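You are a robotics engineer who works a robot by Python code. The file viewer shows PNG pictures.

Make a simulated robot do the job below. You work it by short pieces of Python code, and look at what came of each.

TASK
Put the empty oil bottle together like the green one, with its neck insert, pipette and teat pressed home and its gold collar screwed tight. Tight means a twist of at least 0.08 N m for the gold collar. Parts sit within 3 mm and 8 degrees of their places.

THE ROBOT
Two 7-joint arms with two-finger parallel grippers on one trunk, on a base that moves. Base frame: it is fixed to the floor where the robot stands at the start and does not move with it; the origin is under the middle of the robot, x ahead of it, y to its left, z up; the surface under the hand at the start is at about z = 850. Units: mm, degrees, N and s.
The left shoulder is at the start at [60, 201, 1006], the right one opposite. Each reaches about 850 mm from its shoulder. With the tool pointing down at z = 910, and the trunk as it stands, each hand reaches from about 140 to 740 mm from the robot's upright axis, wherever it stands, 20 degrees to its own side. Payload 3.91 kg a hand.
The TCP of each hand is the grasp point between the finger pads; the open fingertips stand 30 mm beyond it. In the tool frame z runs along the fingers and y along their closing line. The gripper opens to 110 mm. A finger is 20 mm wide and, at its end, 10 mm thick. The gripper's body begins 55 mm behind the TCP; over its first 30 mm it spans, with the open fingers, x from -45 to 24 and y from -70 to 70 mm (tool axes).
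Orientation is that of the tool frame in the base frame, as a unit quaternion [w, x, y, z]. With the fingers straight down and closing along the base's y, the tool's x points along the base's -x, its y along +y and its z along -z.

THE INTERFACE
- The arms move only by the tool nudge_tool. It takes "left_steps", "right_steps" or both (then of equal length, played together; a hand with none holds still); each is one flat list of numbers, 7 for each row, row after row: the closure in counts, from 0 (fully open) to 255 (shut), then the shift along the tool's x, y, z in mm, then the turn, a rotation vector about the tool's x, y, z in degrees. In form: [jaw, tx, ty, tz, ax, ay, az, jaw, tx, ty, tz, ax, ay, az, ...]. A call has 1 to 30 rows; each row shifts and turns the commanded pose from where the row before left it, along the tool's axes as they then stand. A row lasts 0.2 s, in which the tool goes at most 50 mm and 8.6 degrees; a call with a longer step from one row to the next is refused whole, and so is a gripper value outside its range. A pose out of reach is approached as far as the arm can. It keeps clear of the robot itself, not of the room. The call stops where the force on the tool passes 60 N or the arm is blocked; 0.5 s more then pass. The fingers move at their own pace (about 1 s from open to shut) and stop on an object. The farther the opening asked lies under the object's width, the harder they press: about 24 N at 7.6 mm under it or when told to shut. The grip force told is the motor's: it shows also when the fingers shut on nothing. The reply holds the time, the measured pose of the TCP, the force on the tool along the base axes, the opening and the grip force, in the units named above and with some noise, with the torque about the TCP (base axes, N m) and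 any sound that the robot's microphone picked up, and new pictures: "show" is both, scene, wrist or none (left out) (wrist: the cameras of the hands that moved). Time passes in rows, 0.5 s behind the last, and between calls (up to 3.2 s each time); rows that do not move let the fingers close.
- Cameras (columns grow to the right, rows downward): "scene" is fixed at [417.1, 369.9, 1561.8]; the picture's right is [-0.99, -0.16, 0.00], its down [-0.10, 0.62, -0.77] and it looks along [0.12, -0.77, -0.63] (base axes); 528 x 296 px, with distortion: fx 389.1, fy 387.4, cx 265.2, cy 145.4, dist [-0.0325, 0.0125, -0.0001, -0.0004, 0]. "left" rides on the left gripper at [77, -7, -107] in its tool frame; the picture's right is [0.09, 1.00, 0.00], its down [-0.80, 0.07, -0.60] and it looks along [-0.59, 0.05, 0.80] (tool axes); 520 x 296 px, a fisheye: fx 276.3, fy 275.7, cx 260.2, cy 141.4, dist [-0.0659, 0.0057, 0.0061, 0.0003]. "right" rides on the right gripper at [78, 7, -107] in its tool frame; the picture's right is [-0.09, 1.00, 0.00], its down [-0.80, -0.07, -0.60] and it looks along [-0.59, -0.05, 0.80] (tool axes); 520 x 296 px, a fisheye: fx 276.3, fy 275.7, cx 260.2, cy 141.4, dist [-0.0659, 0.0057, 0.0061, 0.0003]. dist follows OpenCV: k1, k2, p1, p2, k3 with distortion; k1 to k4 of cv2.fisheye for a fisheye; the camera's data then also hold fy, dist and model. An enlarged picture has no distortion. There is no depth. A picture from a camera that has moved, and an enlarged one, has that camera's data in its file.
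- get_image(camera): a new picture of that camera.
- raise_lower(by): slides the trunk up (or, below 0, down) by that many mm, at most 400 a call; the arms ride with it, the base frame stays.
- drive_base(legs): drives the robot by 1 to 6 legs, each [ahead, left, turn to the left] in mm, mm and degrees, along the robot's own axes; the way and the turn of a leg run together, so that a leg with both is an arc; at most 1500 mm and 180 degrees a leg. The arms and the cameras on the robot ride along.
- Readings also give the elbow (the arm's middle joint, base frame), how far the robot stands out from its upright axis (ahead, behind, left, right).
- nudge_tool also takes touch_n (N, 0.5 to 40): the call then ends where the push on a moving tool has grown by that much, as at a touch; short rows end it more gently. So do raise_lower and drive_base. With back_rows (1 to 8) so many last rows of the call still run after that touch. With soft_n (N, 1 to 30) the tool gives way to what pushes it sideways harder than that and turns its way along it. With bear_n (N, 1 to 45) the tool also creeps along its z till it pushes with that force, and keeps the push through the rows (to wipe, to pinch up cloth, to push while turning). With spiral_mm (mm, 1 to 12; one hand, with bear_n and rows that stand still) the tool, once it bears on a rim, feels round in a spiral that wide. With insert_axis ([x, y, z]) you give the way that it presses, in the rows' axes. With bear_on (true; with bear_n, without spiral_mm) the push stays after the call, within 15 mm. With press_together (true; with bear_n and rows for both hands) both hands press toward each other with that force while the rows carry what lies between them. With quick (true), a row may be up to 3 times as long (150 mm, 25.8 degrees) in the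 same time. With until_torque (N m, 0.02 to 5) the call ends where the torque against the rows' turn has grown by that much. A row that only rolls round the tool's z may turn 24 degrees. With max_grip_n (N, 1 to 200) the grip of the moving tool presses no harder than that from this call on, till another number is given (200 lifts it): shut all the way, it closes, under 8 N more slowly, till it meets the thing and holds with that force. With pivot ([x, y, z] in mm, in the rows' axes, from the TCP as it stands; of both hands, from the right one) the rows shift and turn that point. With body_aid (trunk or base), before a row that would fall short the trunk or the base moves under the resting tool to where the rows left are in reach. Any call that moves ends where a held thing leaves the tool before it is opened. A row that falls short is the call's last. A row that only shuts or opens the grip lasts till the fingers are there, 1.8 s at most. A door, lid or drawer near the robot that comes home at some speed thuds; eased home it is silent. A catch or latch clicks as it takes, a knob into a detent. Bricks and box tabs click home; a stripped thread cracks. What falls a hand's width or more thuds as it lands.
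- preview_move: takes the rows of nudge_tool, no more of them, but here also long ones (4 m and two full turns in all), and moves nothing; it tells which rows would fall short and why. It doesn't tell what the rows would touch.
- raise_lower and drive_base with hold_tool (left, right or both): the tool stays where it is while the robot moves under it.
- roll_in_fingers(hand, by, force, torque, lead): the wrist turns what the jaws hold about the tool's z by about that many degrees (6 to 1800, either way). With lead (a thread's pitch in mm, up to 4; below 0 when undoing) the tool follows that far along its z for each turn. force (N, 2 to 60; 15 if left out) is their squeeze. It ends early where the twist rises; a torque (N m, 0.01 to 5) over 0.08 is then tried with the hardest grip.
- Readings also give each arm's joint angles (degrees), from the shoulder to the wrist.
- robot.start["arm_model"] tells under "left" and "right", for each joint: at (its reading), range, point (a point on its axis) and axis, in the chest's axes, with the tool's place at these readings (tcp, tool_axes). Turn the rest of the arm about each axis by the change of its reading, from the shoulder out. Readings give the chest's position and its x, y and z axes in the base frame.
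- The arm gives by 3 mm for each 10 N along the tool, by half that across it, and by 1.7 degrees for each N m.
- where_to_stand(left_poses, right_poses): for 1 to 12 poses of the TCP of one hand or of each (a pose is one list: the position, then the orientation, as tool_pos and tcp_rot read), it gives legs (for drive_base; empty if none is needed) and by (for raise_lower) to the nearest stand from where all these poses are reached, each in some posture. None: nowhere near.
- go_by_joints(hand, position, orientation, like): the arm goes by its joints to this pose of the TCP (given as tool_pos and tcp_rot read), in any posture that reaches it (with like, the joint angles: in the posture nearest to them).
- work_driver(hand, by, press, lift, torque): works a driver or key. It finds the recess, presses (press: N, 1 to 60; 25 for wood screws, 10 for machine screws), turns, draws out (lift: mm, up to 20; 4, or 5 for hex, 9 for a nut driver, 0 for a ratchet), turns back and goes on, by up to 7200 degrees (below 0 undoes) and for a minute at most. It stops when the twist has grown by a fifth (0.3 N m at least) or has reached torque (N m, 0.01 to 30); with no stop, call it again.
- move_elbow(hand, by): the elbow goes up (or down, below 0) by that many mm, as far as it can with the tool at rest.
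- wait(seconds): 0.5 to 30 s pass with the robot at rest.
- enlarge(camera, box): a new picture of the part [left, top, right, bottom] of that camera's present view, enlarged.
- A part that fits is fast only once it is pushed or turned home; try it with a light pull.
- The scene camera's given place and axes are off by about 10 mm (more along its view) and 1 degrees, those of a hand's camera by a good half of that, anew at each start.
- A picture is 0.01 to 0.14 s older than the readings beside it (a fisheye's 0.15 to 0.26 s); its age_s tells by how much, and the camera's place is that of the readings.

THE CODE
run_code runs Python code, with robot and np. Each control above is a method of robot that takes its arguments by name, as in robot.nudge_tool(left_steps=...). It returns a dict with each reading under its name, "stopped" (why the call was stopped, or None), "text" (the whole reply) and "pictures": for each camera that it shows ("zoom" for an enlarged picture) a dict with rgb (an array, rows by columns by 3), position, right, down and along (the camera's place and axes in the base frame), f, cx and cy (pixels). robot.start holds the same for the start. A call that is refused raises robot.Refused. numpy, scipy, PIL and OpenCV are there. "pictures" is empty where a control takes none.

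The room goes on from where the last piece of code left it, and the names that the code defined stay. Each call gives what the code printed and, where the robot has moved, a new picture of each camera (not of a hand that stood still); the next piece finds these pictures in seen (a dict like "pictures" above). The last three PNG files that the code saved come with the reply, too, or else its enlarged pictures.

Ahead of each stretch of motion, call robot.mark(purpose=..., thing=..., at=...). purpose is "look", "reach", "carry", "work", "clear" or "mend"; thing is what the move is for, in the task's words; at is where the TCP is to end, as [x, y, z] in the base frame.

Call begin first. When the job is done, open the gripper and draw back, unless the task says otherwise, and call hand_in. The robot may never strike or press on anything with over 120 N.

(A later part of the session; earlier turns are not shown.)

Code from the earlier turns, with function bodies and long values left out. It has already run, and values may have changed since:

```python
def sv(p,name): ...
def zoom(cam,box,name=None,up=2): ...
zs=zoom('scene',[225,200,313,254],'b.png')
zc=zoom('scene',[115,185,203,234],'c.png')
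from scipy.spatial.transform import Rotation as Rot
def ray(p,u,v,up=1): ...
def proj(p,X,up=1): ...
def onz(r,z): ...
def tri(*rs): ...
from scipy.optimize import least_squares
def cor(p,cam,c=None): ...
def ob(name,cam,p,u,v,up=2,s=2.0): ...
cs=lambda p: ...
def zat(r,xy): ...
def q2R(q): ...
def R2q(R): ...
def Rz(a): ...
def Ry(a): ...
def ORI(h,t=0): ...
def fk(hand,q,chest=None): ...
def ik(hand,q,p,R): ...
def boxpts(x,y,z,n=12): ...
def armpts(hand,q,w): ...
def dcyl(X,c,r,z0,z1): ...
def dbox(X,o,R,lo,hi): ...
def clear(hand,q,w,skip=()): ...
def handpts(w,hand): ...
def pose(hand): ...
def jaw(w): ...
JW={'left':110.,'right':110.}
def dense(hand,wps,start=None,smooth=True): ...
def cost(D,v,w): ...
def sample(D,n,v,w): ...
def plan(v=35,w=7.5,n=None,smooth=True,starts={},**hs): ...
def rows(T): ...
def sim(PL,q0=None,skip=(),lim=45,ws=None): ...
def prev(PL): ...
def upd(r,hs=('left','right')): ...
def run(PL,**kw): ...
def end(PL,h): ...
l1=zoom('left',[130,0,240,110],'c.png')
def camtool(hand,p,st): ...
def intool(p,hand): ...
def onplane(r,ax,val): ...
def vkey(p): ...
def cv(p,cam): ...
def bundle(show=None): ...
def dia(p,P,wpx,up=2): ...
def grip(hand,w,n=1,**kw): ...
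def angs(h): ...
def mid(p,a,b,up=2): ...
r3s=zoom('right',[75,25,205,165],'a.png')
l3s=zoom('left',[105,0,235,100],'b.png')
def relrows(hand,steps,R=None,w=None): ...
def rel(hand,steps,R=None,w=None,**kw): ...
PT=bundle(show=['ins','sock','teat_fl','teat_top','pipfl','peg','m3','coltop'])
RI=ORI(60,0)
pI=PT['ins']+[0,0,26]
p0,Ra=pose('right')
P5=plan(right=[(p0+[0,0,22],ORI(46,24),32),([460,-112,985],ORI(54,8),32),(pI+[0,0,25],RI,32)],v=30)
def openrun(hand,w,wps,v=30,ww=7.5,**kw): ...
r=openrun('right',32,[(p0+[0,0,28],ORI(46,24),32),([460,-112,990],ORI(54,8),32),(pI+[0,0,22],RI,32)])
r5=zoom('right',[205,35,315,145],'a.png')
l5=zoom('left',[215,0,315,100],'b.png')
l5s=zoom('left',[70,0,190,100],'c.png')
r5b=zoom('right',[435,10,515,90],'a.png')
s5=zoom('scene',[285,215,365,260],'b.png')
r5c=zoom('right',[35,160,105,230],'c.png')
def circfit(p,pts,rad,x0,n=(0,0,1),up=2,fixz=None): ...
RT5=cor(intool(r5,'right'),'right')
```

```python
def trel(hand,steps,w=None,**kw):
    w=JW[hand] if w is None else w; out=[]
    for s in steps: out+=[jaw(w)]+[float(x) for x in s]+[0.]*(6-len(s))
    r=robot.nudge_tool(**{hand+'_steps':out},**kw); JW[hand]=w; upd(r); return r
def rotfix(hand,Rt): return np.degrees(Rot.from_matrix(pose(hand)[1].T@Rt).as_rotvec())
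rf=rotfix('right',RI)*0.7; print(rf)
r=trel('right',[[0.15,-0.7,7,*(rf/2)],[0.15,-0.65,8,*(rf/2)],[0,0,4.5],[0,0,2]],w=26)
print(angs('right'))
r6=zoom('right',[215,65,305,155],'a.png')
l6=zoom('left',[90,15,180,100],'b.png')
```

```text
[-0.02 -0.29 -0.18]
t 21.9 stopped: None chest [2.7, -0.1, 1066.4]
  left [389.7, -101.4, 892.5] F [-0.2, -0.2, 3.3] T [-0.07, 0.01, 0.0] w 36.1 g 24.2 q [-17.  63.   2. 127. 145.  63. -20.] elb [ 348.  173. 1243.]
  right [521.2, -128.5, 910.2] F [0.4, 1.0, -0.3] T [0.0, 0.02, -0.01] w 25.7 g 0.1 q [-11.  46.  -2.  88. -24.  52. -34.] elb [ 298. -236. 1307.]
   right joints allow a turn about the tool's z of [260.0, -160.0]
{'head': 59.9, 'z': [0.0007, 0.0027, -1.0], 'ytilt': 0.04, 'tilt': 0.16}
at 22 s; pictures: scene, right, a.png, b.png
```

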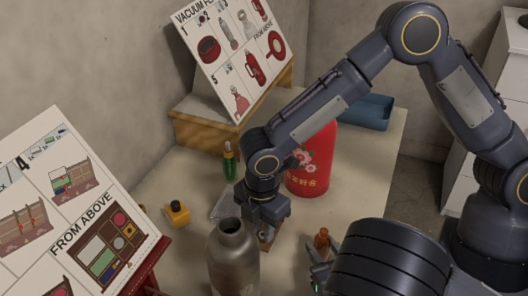

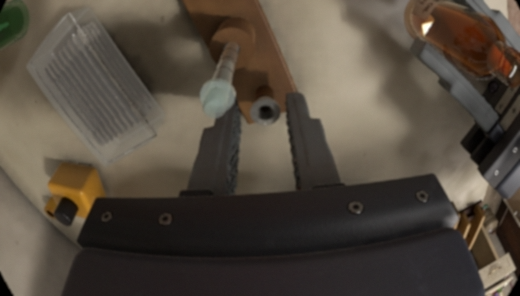

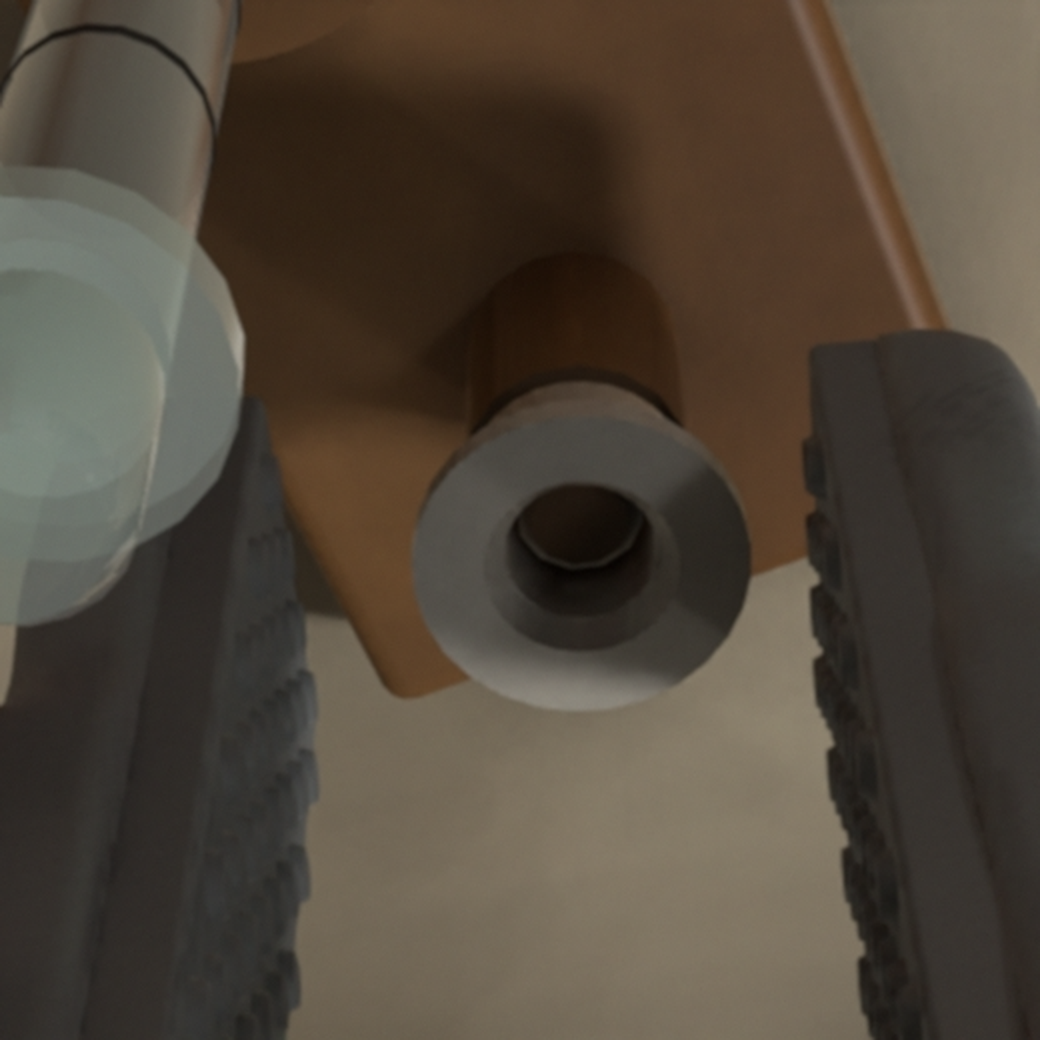

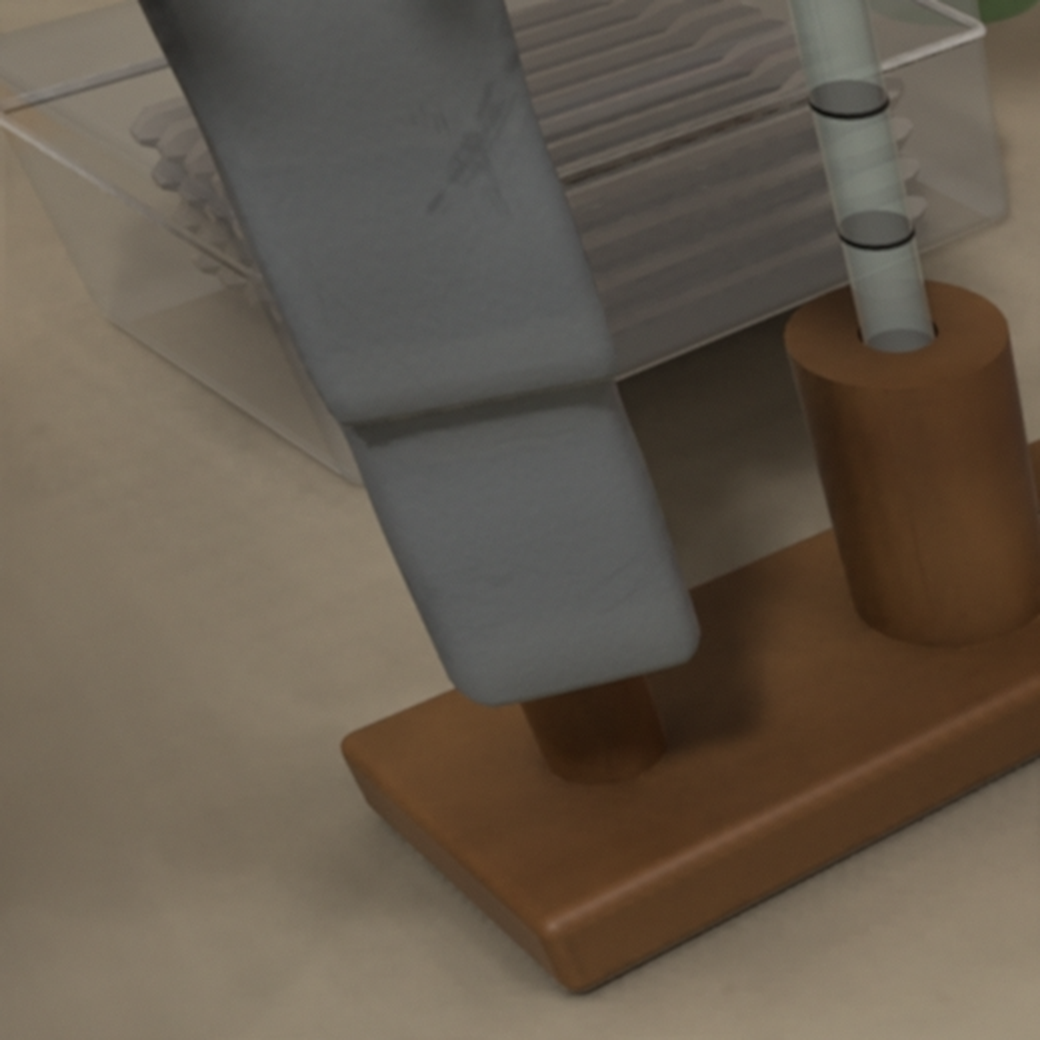

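```python
RT6=cor(intool(r6,'right'),'right')
print('corners',onplane(ray(RT6,262,398,2),2,30),onplane(ray(RT6,811,347,2),2,30))
for rad in (8.5,8.6,8.7,8.8):
    print(rad,circfit(RT5,[(404,603),(644,603),(524,712),(524,493)],rad,[0,0,48])[0],circfit(RT6,[(413,564),(751,562),(582,711),(582,417)],rad,[0,0,27]))
```

```text
corners [  9.16 -13.81  30.  ] [ 9.36 13.6  30.  ]
8.5 [ 0.94 -1.4  46.44] (array([ 0.29,  1.42, 25.81]), array([-0.01, -0.01,  0.01,  0.01]))
8.6 [ 0.03 -1.49 48.25] (array([-0.63,  1.36, 27.38]), array([-0.01, -0.01,  0.01,  0.01]))
8.7 [-0.88 -1.57 50.06] (array([-1.54,  1.31, 28.95]), array([-0.01, -0.01,  0.01,  0.01]))
8.8 [-1.79 -1.66 51.88] (array([-2.46,  1.26, 30.52]), array([-0.01, -0.01,  0.01,  0.01]))
at 22 s; pictures: none, as the robot has not moved
```

```python
r=trel('right',[[0,1.1,0.6]],w=22)
r6=zoom('right',[215,65,305,155],'a.png')
```

```text
t 22.7 stopped: None chest [2.7, -0.1, 1066.4]
  left [389.7, -101.4, 892.5] F [0.0, 0.2, 2.8] T [-0.09, 0.01, 0.0] w 36.1 g 24.1 q [-17.  63.   2. 127. 145.  63. -20.] elb [ 349.  175. 1243.]
  right [520.5, -127.9, 907.9] F [-0.8, -0.1, -0.7] T [0.02, -0.02, 0.0] w 21.4 g 0.0 q [-12.  46.  -2.  88. -24.  52. -34.] elb [ 297. -238. 1306.]
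   right joints allow a turn about the tool's z of [260.0, -160.0]
at 23 s; pictures: scene, right, a.png
```

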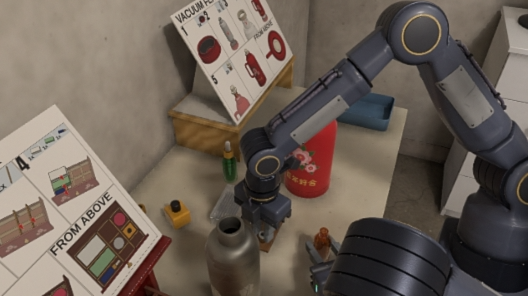

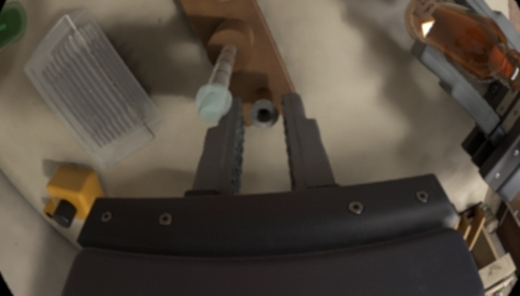

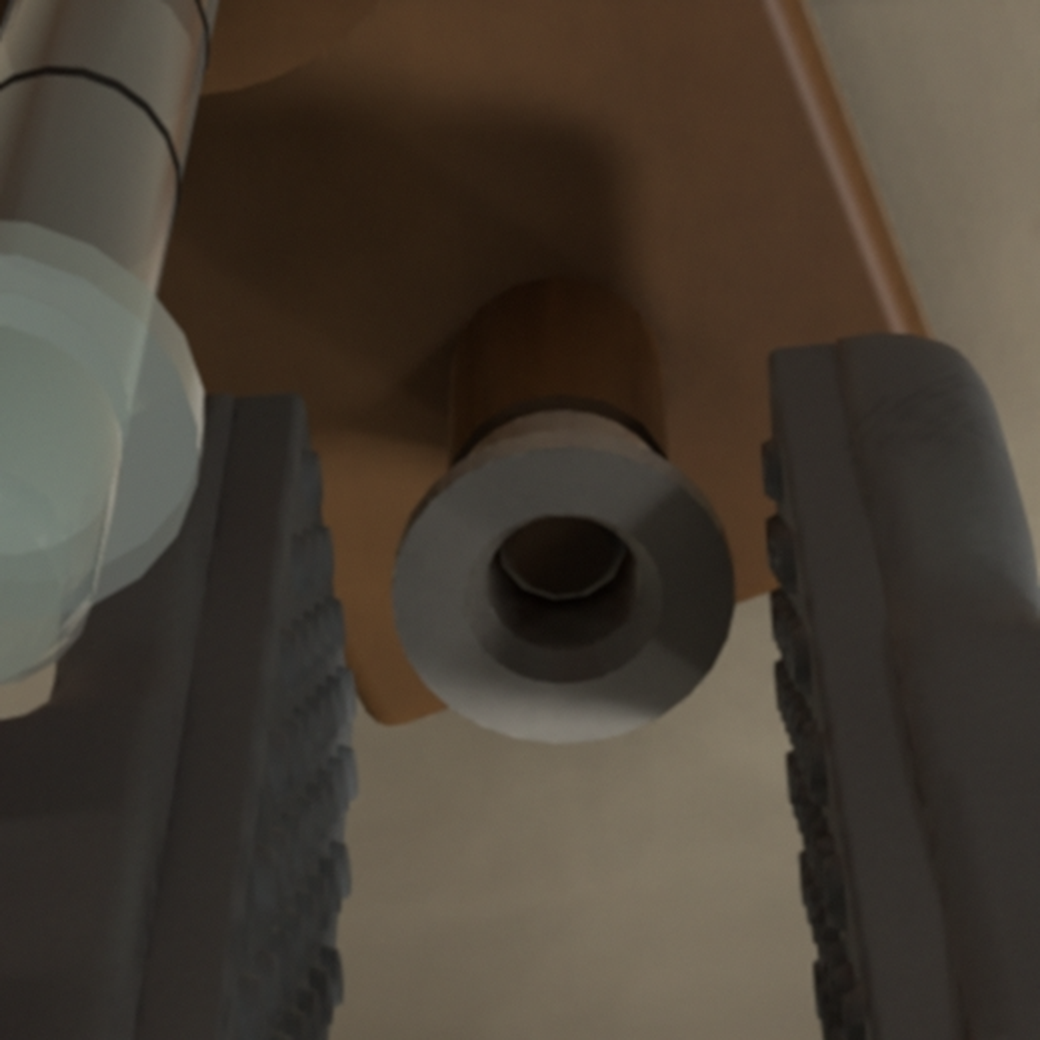

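```python
print(circfit(RT6,[(394,595),(735,593),(564,744),(564,447)],8.6,[0,0,27]))
r=grip('right',0,max_grip_n=15); upd(r)
r7=zoom('right',[215,65,305,155],'a.png')
l7=zoom('left',[90,15,180,100],'b.png')
ob('neckW','left',l5,502,475,s=3);ob('neckW','scene',s5,514,208);ob('neckW','right',r5b,482,583,s=6)
ob('ins','left',l5s,622,629);ob('ins','right',r5,524,603);ob('sock','left',l5s,884,488);ob('m3','left',l5s,829,224);ob('pipfl','left',l5s,796,64,s=3);ob('pipfl','right',r5,135,371,s=4)
ob('sp4','left',l5,290,271);ob('sp5','left',l5,389,103);ob('sp2','left',l5,405,465)
ob('coltop','right',r5c,423,544,s=3);ob('perfcap','right',r5c,604,532,s=5);ob('perfcap','scene',zc,722,220,s=3)
PT=bundle(show=['ins','sock','teat_fl','teat_top','pipfl','peg','m3','coltop','neckW','perfcap'])
```

```text
(array([-0.8 ,  0.43, 24.69]), array([-0.04, -0.04,  0.04,  0.04]))
t 23.8 stopped: None chest [2.5, -0.1, 1066.4]
  right [520.1, -128.1, 908.1] F [0.4, -0.4, 1.8] T [0.0, 0.04, 0.02] w 15.7 g 13.7 q [-11.  45.  -1.  89. -24.  52. -34.] elb [ 296. -238. 1308.]
   left_mean force [-0.08, -0.47, 3.07]
   right_mean force [0.12, -0.22, 1.13]
   right joints allow a turn about the tool's z of [260.0, -160.0]
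t 23.8 stopped: None chest [2.5, -0.1, 1066.4]
  left [389.7, -101.3, 892.5] F [0.7, -0.9, 3.3] T [-0.09, 0.01, 0.0] w 36.1 g 24.2 q [-17.  63.   2. 127. 145.  63. -20.] elb [ 348.  173. 1242.]
  right [520.1, -128.1, 908.1] F [0.4, -0.4, 1.8] T [0.0, 0.04, 0.02] w 15.7 g 13.7 q [-11.  45.  -1.  89. -24.  52. -34.] elb [ 296. -238. 1308.]
   left_mean force [-0.08, -0.47, 3.07]
   right_mean force [0.12, -0.22, 1.13]
   right joints allow a turn about the tool's z of [260.0, -160.0]
ins [ 521.13 -129.31  882.87] [[-0.4, 1.6], [-1.5, 1.7], [-0.5, 1.3], [0.1, 1.3], [1.9, -0.7], [0.9, -0.9], [1.4, -0.8], [-0.1, 0.9]]
teat_top [ 496.25 -198.    885.96] [[1.9, 2.8], [0.4, -0.7], [-0.1, -1.1], [-2.9, 3.2], [0.1, 2.6]]
pipfl [ 511.56 -170.74  939.99] [[0.6, 0.0], [-0.5, -1.6], [-2.3, 2.1], [-0.2, 1.7], [-1.7, -1.6], [0.2, -2.6]]
pl1 [ 506.12 -107.94  857.33] [[-0.2, 0.5], [-7.7, 0.6], [0.1, -3.1], [-2.6, 0.4], [2.3, -2.6], [-0.6, -1.0]]
sock [ 511.68 -171.01  888.48] [[-0.1, -0.7], [0.1, -0.6], [-0.2, -0.0], [0.1, 0.6], [0.2, 0.8], [0.0, 0.4]]
teat_fl [ 496.42 -198.17  860.78] [[0.2, -0.6], [-1.0, -0.6], [0.8, -1.3], [0.9, -1.4], [-0.3, -0.4]]
coltop [ 819.68 -167.9   869.07] [[0.6, 0.2], [0.5, -0.0], [-0.2, -0.9]]
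peg [ 501.95 -212.86  878.42] [[-2.1, 1.9], [-0.5, 1.6], [1.8, 1.8]]
m3 [ 511.65 -170.94  923.05] [[-0.3, 0.2], [-1.4, 1.3], [0.4, 0.7], [0.9, 1.4], [-0.3, -0.2]]
neckW [ 395.43 -114.79  940.03] [[0.5, 1.4], [-1.1, -2.2], [2.5, 5.8]]
perfcap [ 725.35 -161.9   906.24] [[0.2, -0.1], [-0.0, -0.1]]
{'scene': array([-7.71,  8.95, -2.95, -0.36, -0.91, -0.45]), 'left': array([ 2.37,  0.23, -3.02, -0.08,  0.3 , -0.02]), 'right': array([-0.92,  0.27, -1.54,  0.34, -0.45,  0.29])} [np.float64(849.7517705749043)] 41.44843109490012
at 24 s; pictures: scene, right, a.png, b.png
```

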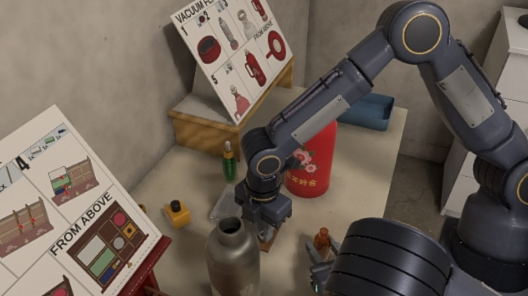

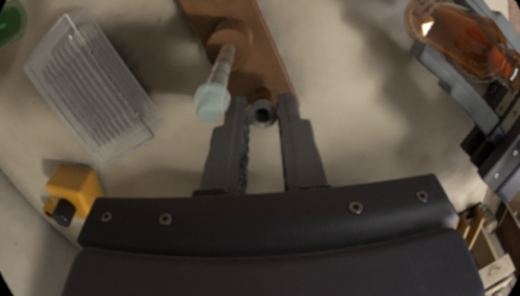

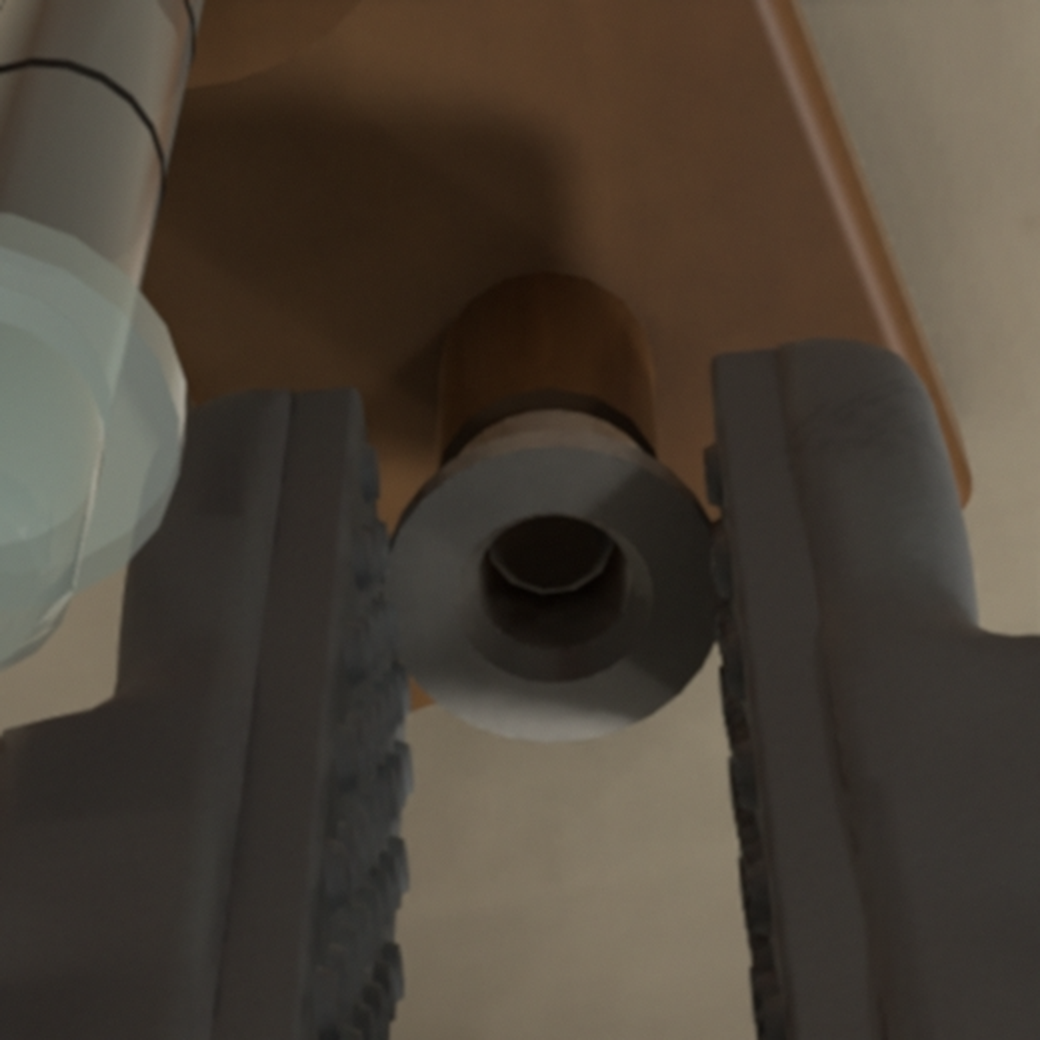

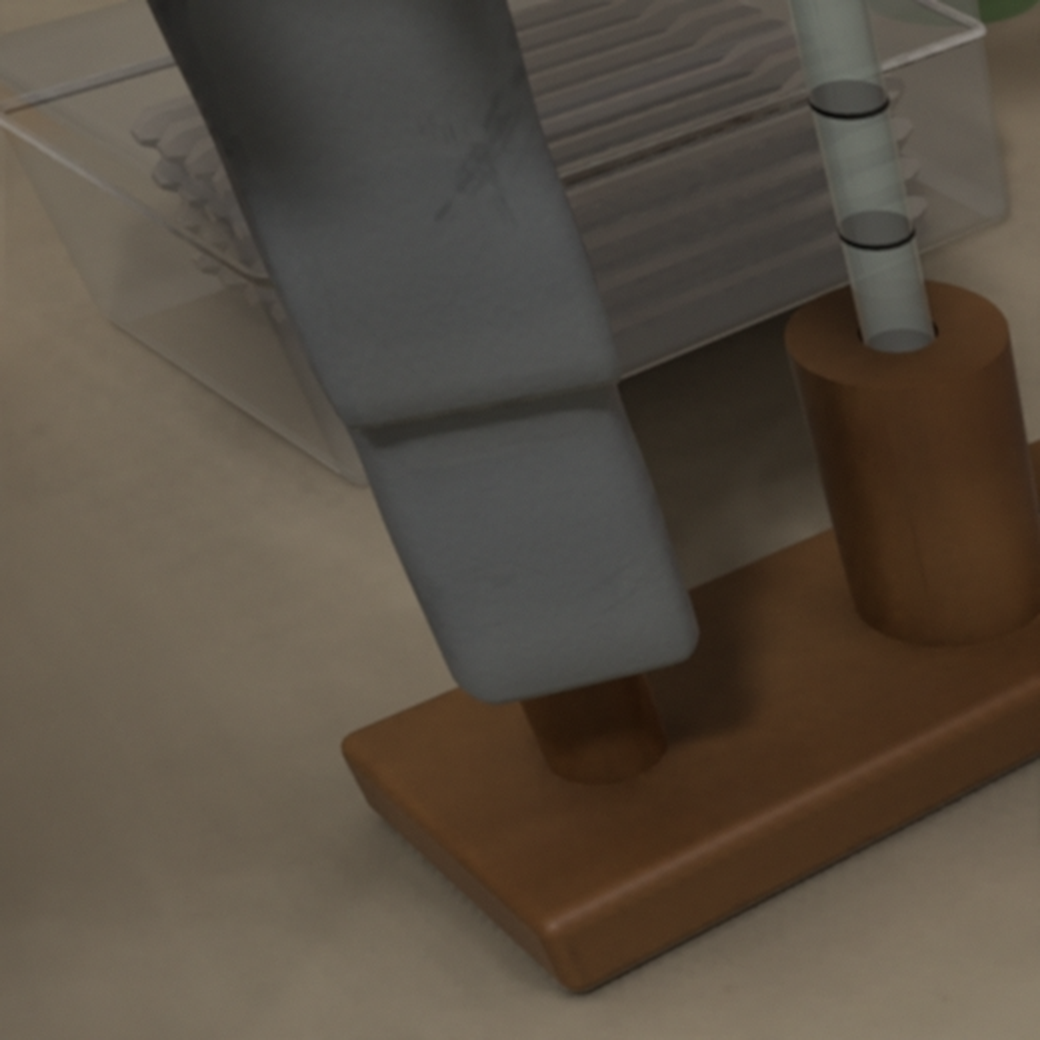

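```python
NK=np.array([395.5,-114.8,940.5]); RA=ORI(110,0)
p0,Ra=pose('right')
robot.mark(purpose='carry',thing='neck insert',at=list(map(float,NK+[0,0,30])))
P=plan(right=[(p0+[0,0,25],Ra,0),(p0+[-25,3,72],ORI(72),0),(NK+[25,0,55],ORI(103),0),(NK+[0,0,40],RA,0)],v=25)
sim(P,ws={'left':37})
r=run(P); print(angs('right'))
r8=zoom('right',[215,55,305,145],'a.png')
l8=zoom('left',[215,0,315,40],'b.png')
```

```text
rows 11 near: {('right', 'table'): (27, 'finger', 0), ('right', 'steel'): (40, 'box', 2), ('right', 'stand'): (-7, 'finger', 0)} arm-arm (45, 'body', 'finger', 11)
   right q [-11.  25.  11. 112. -29.  55. -70.] elbow [ 201. -281. 1364.]
t 26.6 stopped: None chest [2.3, -0.2, 1066.4]
  right [396.5, -113.8, 981.4] F [0.6, 1.3, 0.2] T [0.01, 0.03, 0.01] w 15.7 g 14.3 q [-11.  25.  11. 112. -29.  56. -69.] elb [ 203. -279. 1363.]
   right joints allow a turn about the tool's z of [320.0, -130.0]
{'head': 109.79, 'z': [-0.0007, -0.0044, -1.0], 'ytilt': 0.12, 'tilt': 0.26}
at 27 s; pictures: scene, right, a.png, b.png
```

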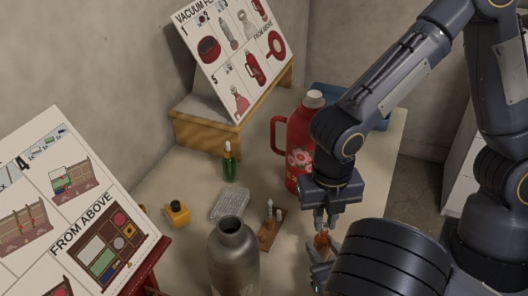

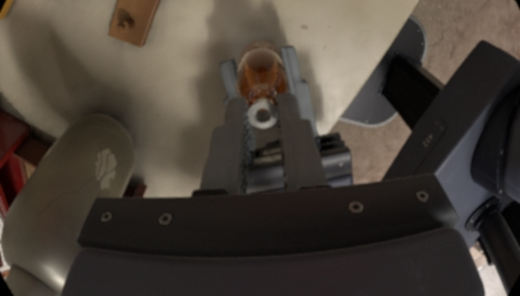

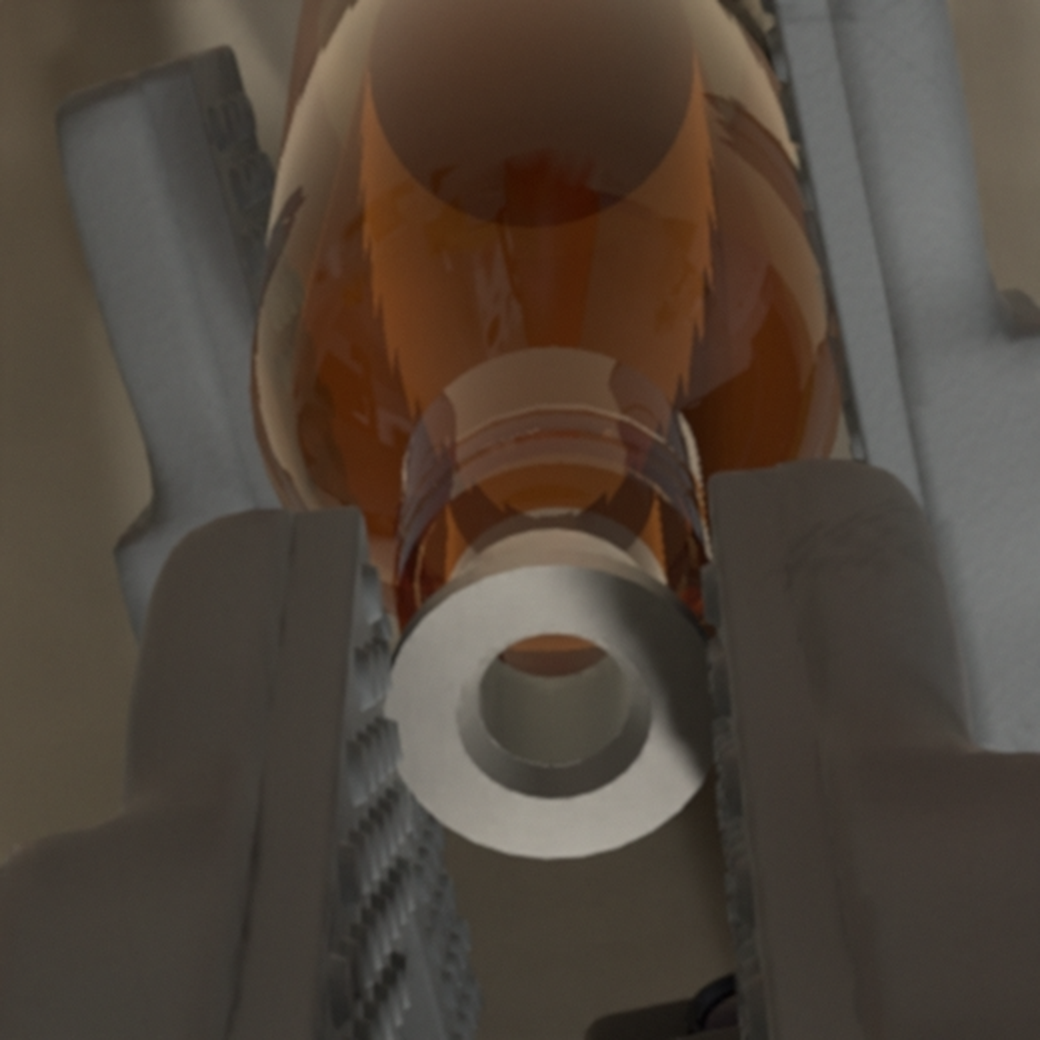

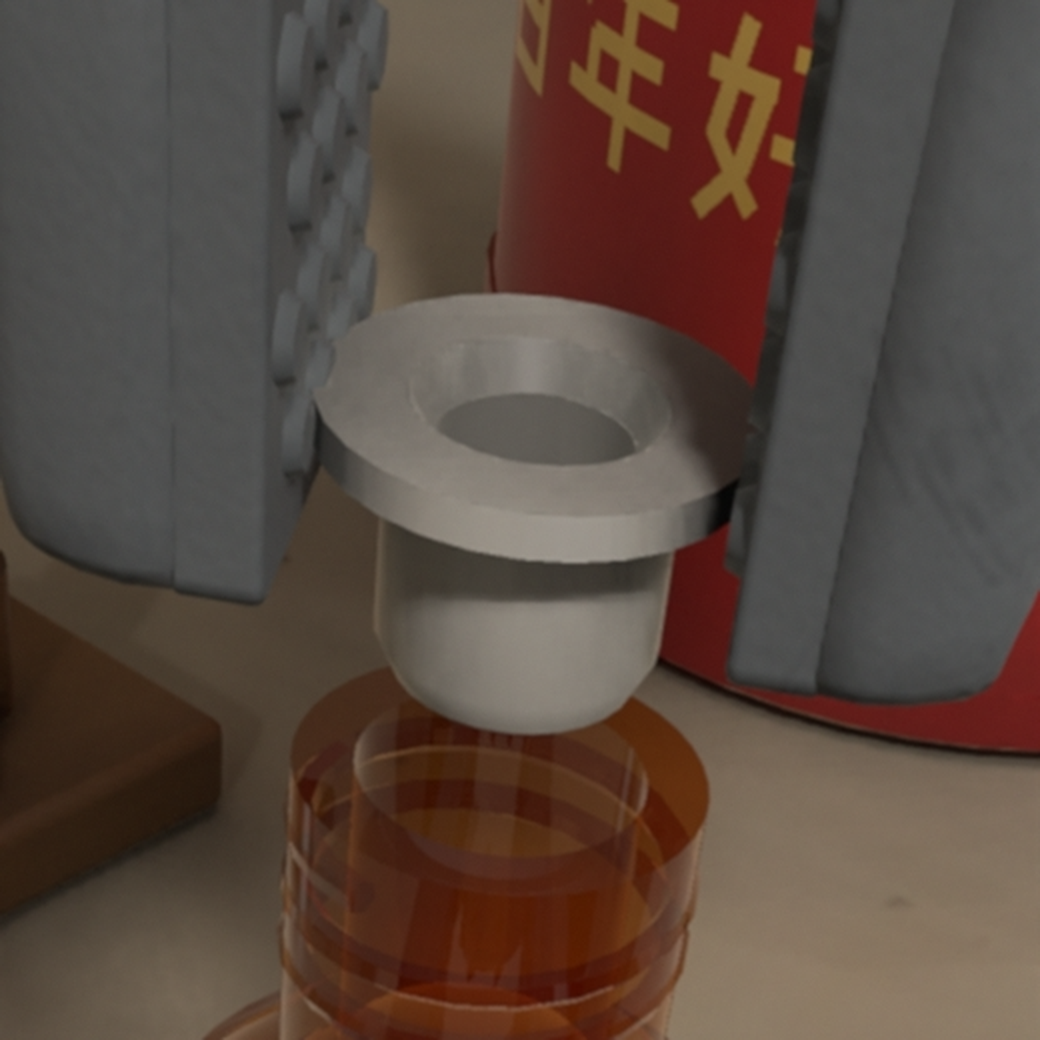

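```python
Lc=cor(l8,'left');Rc=cor(r8,'right')
def cfit2(obs,x0,n=(0,0,1),up=2):
    n=np.array(n,float); rs=[ray(p,u,v,up) for p,pts in obs for u,v in pts]
    def f(x): return [np.linalg.norm(o+d*((x[:3]-o)@n)/(d@n)-x[:3])-x[3] for o,d in rs]
    s=least_squares(f,np.array(x0,float)); return s.x,np.round(s.fun,2)
print('flange',tri(ray(Lc,540,399,2),ray(Rc,554,714,2)))
print('flange',cfit2([(Lc,[(315,385),(510,293),(565,516)]),(Rc,[(385,713),(552,859),(552,567)])],[395,-114,955,8.6]))
print('neck',cfit2([(Lc,[(290,760),(709,793),(520,896)]),(Rc,[(555,459)])],[395,-114,940,8.8]))
print('bore',cfit2([(Lc,[(353,760),(648,790),(512,858)]),(Rc,[(555,508)])],[395,-114,940,6.2]))
print('left only',circfit(Lc,[(315,385),(510,293),(565,516),(750,388)],8.6,[395,-114,955]),circfit(Lc,[(290,760),(709,793),(520,896),(380,668)],8.85,[395,-114,940]))
o,d,al=mid(Rc,(401,480),(703,470)); print('neck R',o+d*8.85/np.sin(al))
```

```text
flange (array([ 395.77, -113.33,  956.99]), [0.49, 0.49])
flange (array([ 395.55, -113.18,  957.06,    8.58]), array([-0.71, -0.09,  0.01,  0.69,  0.13, -0.03]))
neck (array([ 394.68, -112.37,  942.81,    8.57]), array([-0., -0., -0.,  0.]))
bore (array([ 394.56, -112.16,  942.95,    6.02]), array([-0., -0.,  0.,  0.]))
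left only (array([ 396.13, -115.33,  956.08]), array([-0.14,  0.15,  0.12, -0.14])) (array([ 395.87, -114.88,  941.17]), array([-0.04, -0.02,  0.03,  0.03]))
neck R [ 396.04 -112.72  928.73]
at 27 s; pictures: none, as the robot has not moved
```

```python
r=rel('right',[[-0.25,0.45,-1.5],[-0.15,0.3,-1.5]]+[[0,0,-1.2]]*6,R=RA,touch_n=5)
r9=zoom('right',[215,55,305,145],'a.png')
l9=zoom('left',[215,0,315,40],'b.png')
```

```text
t 28.6 stopped: None chest [2.2, -0.1, 1066.4]
  left [389.7, -101.4, 892.5] F [-0.3, 0.5, 1.6] T [-0.14, 0.04, -0.01] w 36.1 g 24.1 q [-17.  63.   2. 127. 145.  63. -20.] elb [ 345.  173. 1242.]
  right [396.4, -114.0, 972.1] F [0.7, -0.8, 1.7] T [-0.02, -0.01, 0.0] w 15.7 g 14.2 q [-11.  26.  11. 112. -30.  54. -68.] elb [ 204. -276. 1364.]
   right joints allow a turn about the tool's z of [320.0, -130.0]
at 29 s; pictures: scene, right, a.png, b.png
```

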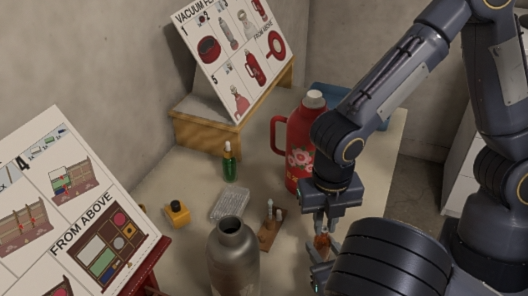

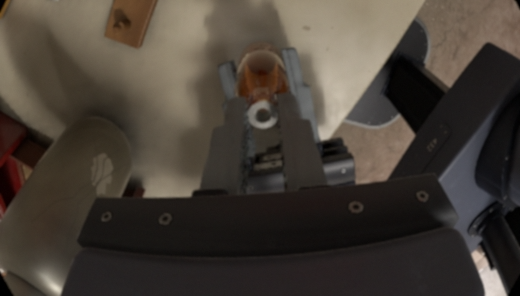

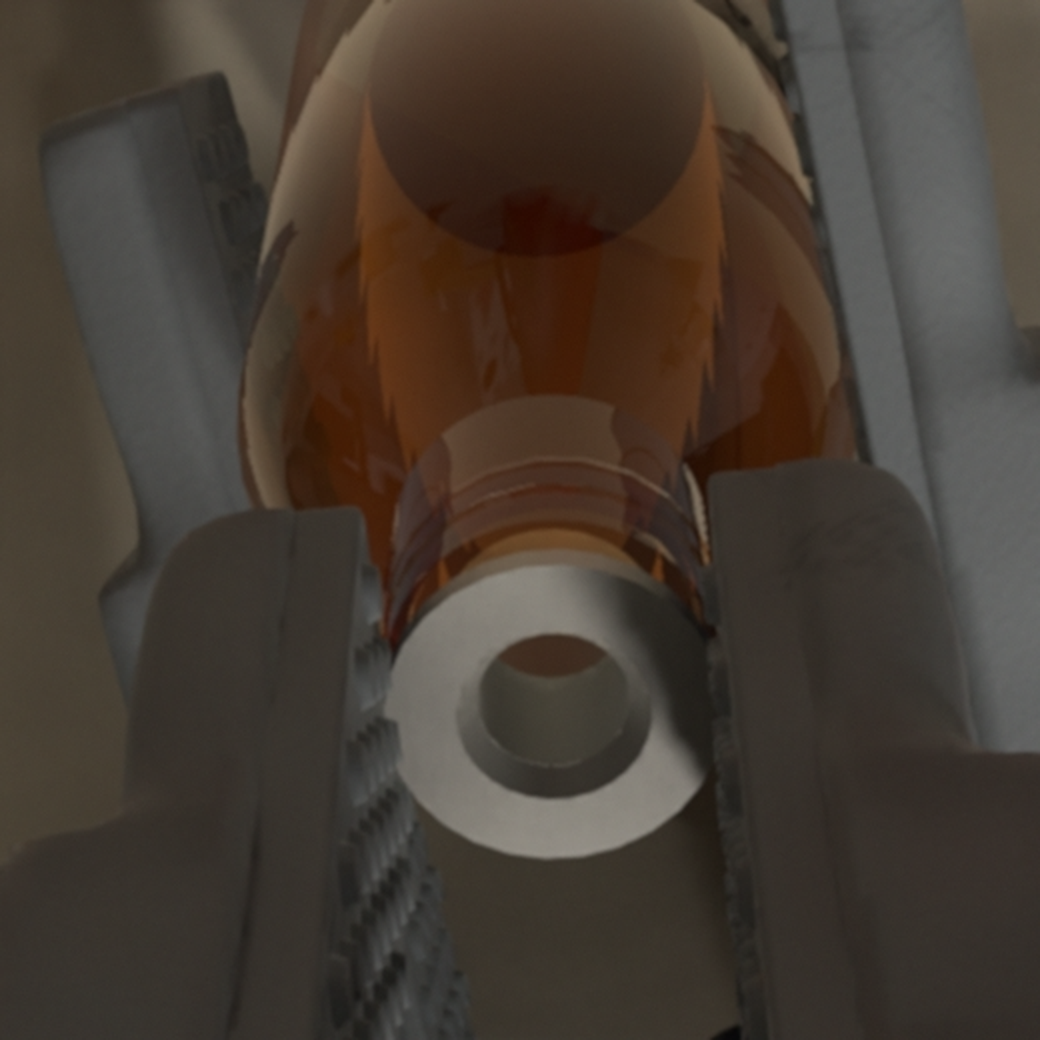

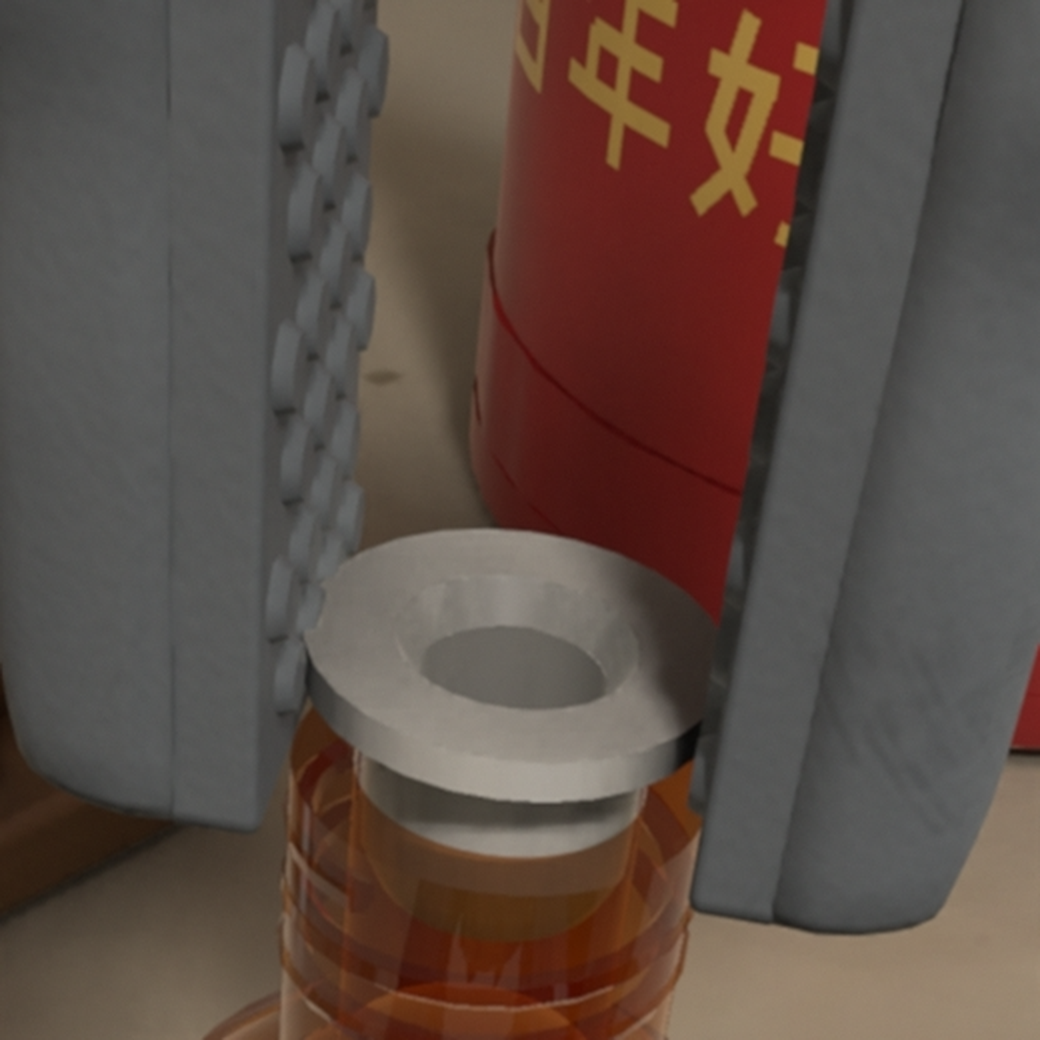

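```python
robot.mark(purpose='work',thing='neck insert',at=list(map(float,NK+[0,0,32])))
r=robot.nudge_tool(right_steps=[jaw(21),0,0,0,0,0,0, jaw(21),0,0,-4,0,0,0, jaw(21),0,0,-4,0,0,0, 255,0,0,0,0,0,0]); JW['right']=0; upd(r)
l10=zoom('left',[215,0,315,100],'b.png')
```

```text
t 31.3 stopped: None chest [2.3, -0.2, 1066.4]
  left [389.7, -101.3, 892.5] F [-0.1, -0.4, 2.1] T [-0.11, 0.01, -0.02] w 36.1 g 23.5 q [-17.  63.   2. 127. 145.  63. -20.] elb [ 346.  172. 1241.]
  right [396.2, -114.2, 980.0] F [0.5, 0.6, -0.2] T [0.0, 0.01, 0.0] w 0.0 g 2.8 q [-11.  25.  11. 112. -29.  55. -69.] elb [ 199. -280. 1365.]
   right joints allow a turn about the tool's z of [320.0, -130.0]
at 31 s; pictures: scene, right, b.png
```

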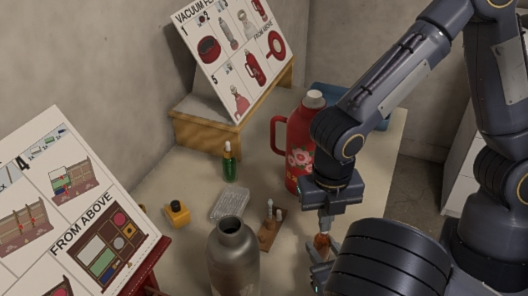

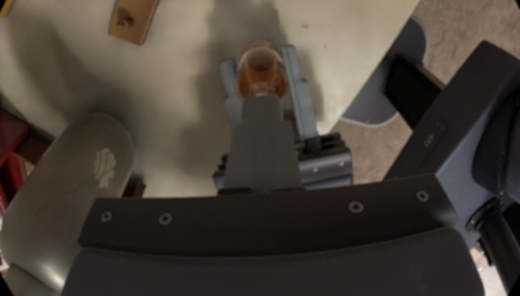

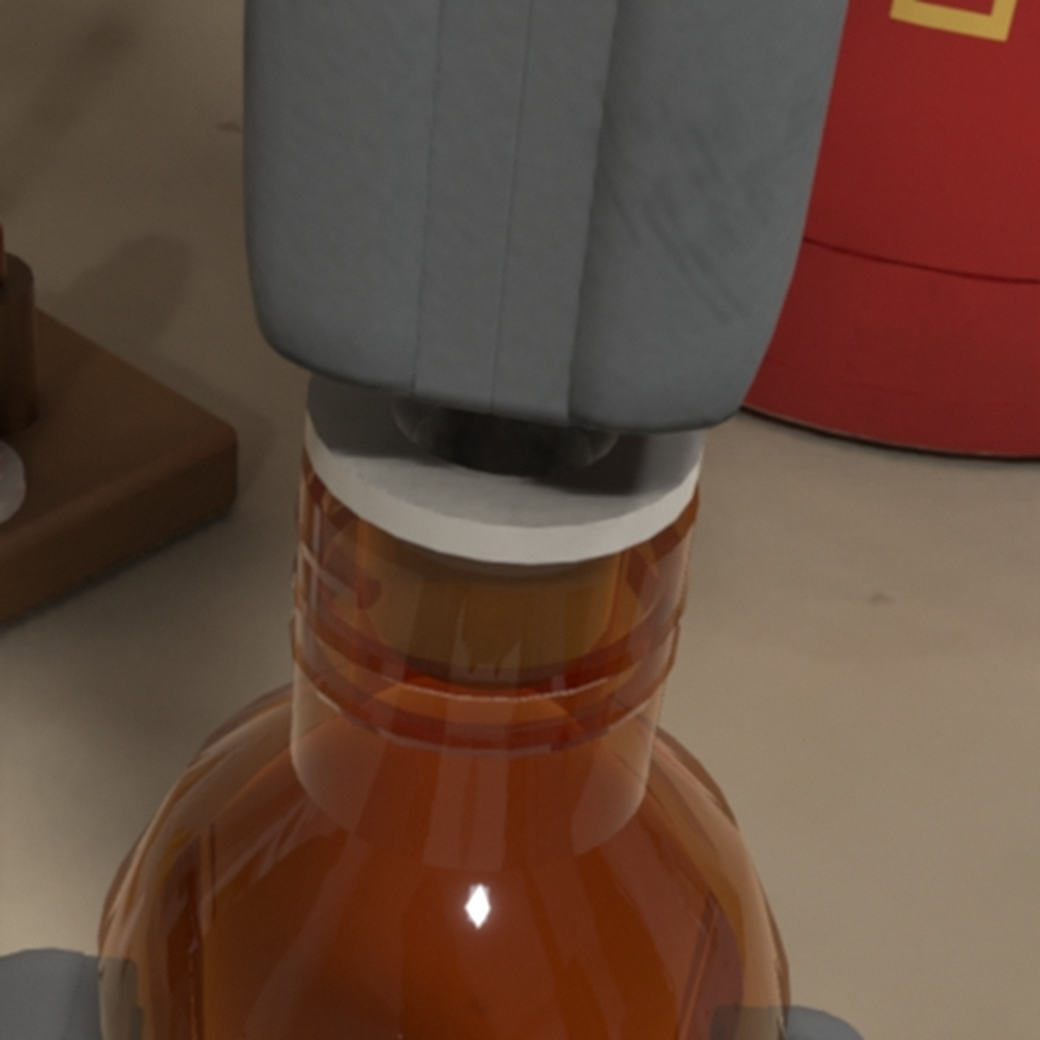

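```python
r=trel('right',[[0,0,2.5]]*2+[[0,0,1.2]]*10,touch_n=22)
print([l for l in r['text'].split('\n') if not l.startswith(('left_','right_','chest','trunk','robot x','stands'))])
l11=zoom('left',[215,0,315,100],'b.png')
```

```text
t 34.0 stopped: stopped in row 11 (right hand): the force on the tool changed by as much as was asked; the commanded pose now lies on the row's line, as far along as the tool got chest [2.0, -0.1, 1066.2]
  left [389.9, -101.3, 892.4] F [-1.8, 0.8, 4.1] T [-0.03, -0.02, 0.01] w 36.1 g 24.4 q [-17.  63.   2. 126. 145.  63. -19.] elb [ 346.  172. 1241.]
  right [396.0, -113.4, 974.5] F [0.5, 0.1, 3.3] T [0.02, -0.01, 0.02] w 0.0 g 2.9 q [-11.  26.  11. 112. -29.  54. -68.] elb [ 203. -281. 1360.]
   right joints allow a turn about the tool's z of [320.0, -130.0]
   heard snap
   stopped in row 11 (right hand) the force on the tool changed by as much as was asked; the commanded pose now lies on the row's line, as far along as the tool got
['clock: 34.0', "right joints allow a turn about the tool's z of: [320.0, -130.0]", 'heard: snap', "stopped in row 11 (right hand): the force on the tool changed by as much as was asked; the commanded pose now lies on the row's line, as far along as the tool got"]
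at 34 s; pictures: scene, right, b.png
```

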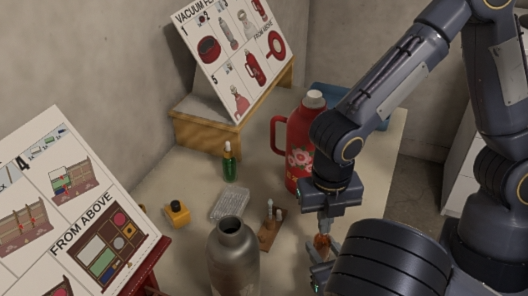

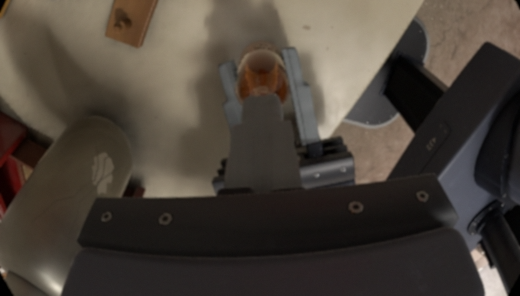

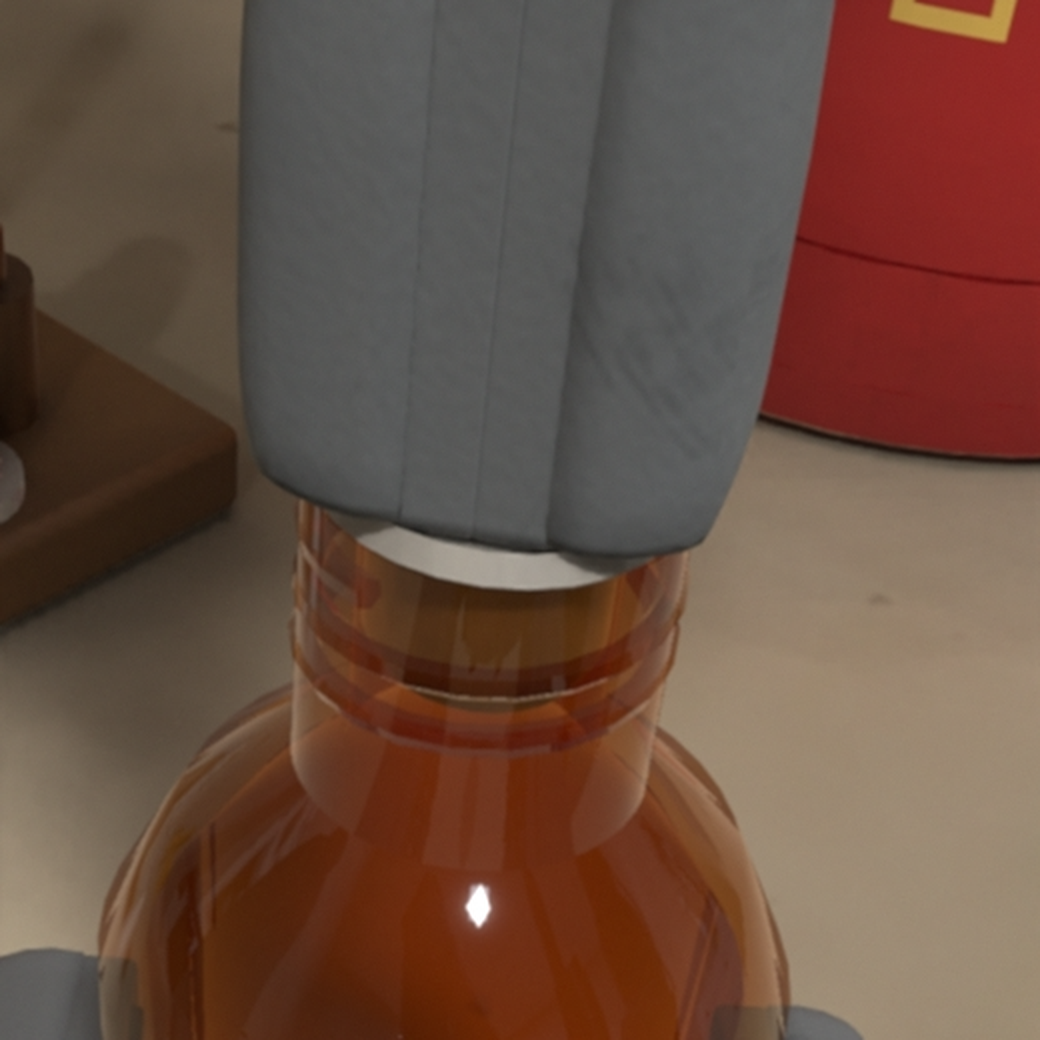

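```python
RP=ORI(70,0); pP=np.array([511.6,-170.8,971.7])
p0,Ra=pose('right')
robot.mark(purpose='reach',thing='pipette',at=list(map(float,pP)))
P=plan(right=[(p0+[2,-1,14],Ra,0),([455,-143,997],ORI(90),18),(pP+[0,0,13],RP,18)],v=28)
sim(P,ws={'left':37})
r=run(P); print(angs('right'))
r12=zoom('right',[215,55,305,145],'a.png')
l12=zoom('left',[115,0,205,10],'b.png')
l12n=zoom('left',[215,0,315,100],'c.png')
```

```text
rows 8 near: {('right', 'red'): (32, 'cam', 8), ('right', 'stand'): (5, 'finger', 8)} arm-arm (40, 'finger', 'finger', 0)
   right q [ -8.  35.   2.  88. -24.  62. -49.] elbow [ 254. -271. 1335.]
t 36.2 stopped: None chest [2.4, -0.2, 1066.4]
  right [511.7, -171.2, 983.8] F [0.2, 0.1, 0.9] T [-0.01, 0.03, 0.0] w 19.2 g 0.0 q [ -8.  35.   2.  88. -24.  62. -49.] elb [ 254. -270. 1338.]
   right joints allow a turn about the tool's z of [280.0, -140.0]
{'head': 70.21, 'z': [0.0, 0.0, -1.0], 'ytilt': 0.0, 'tilt': 0.0}
at 36 s; pictures: scene, right, a.png, b.png, c.png
```

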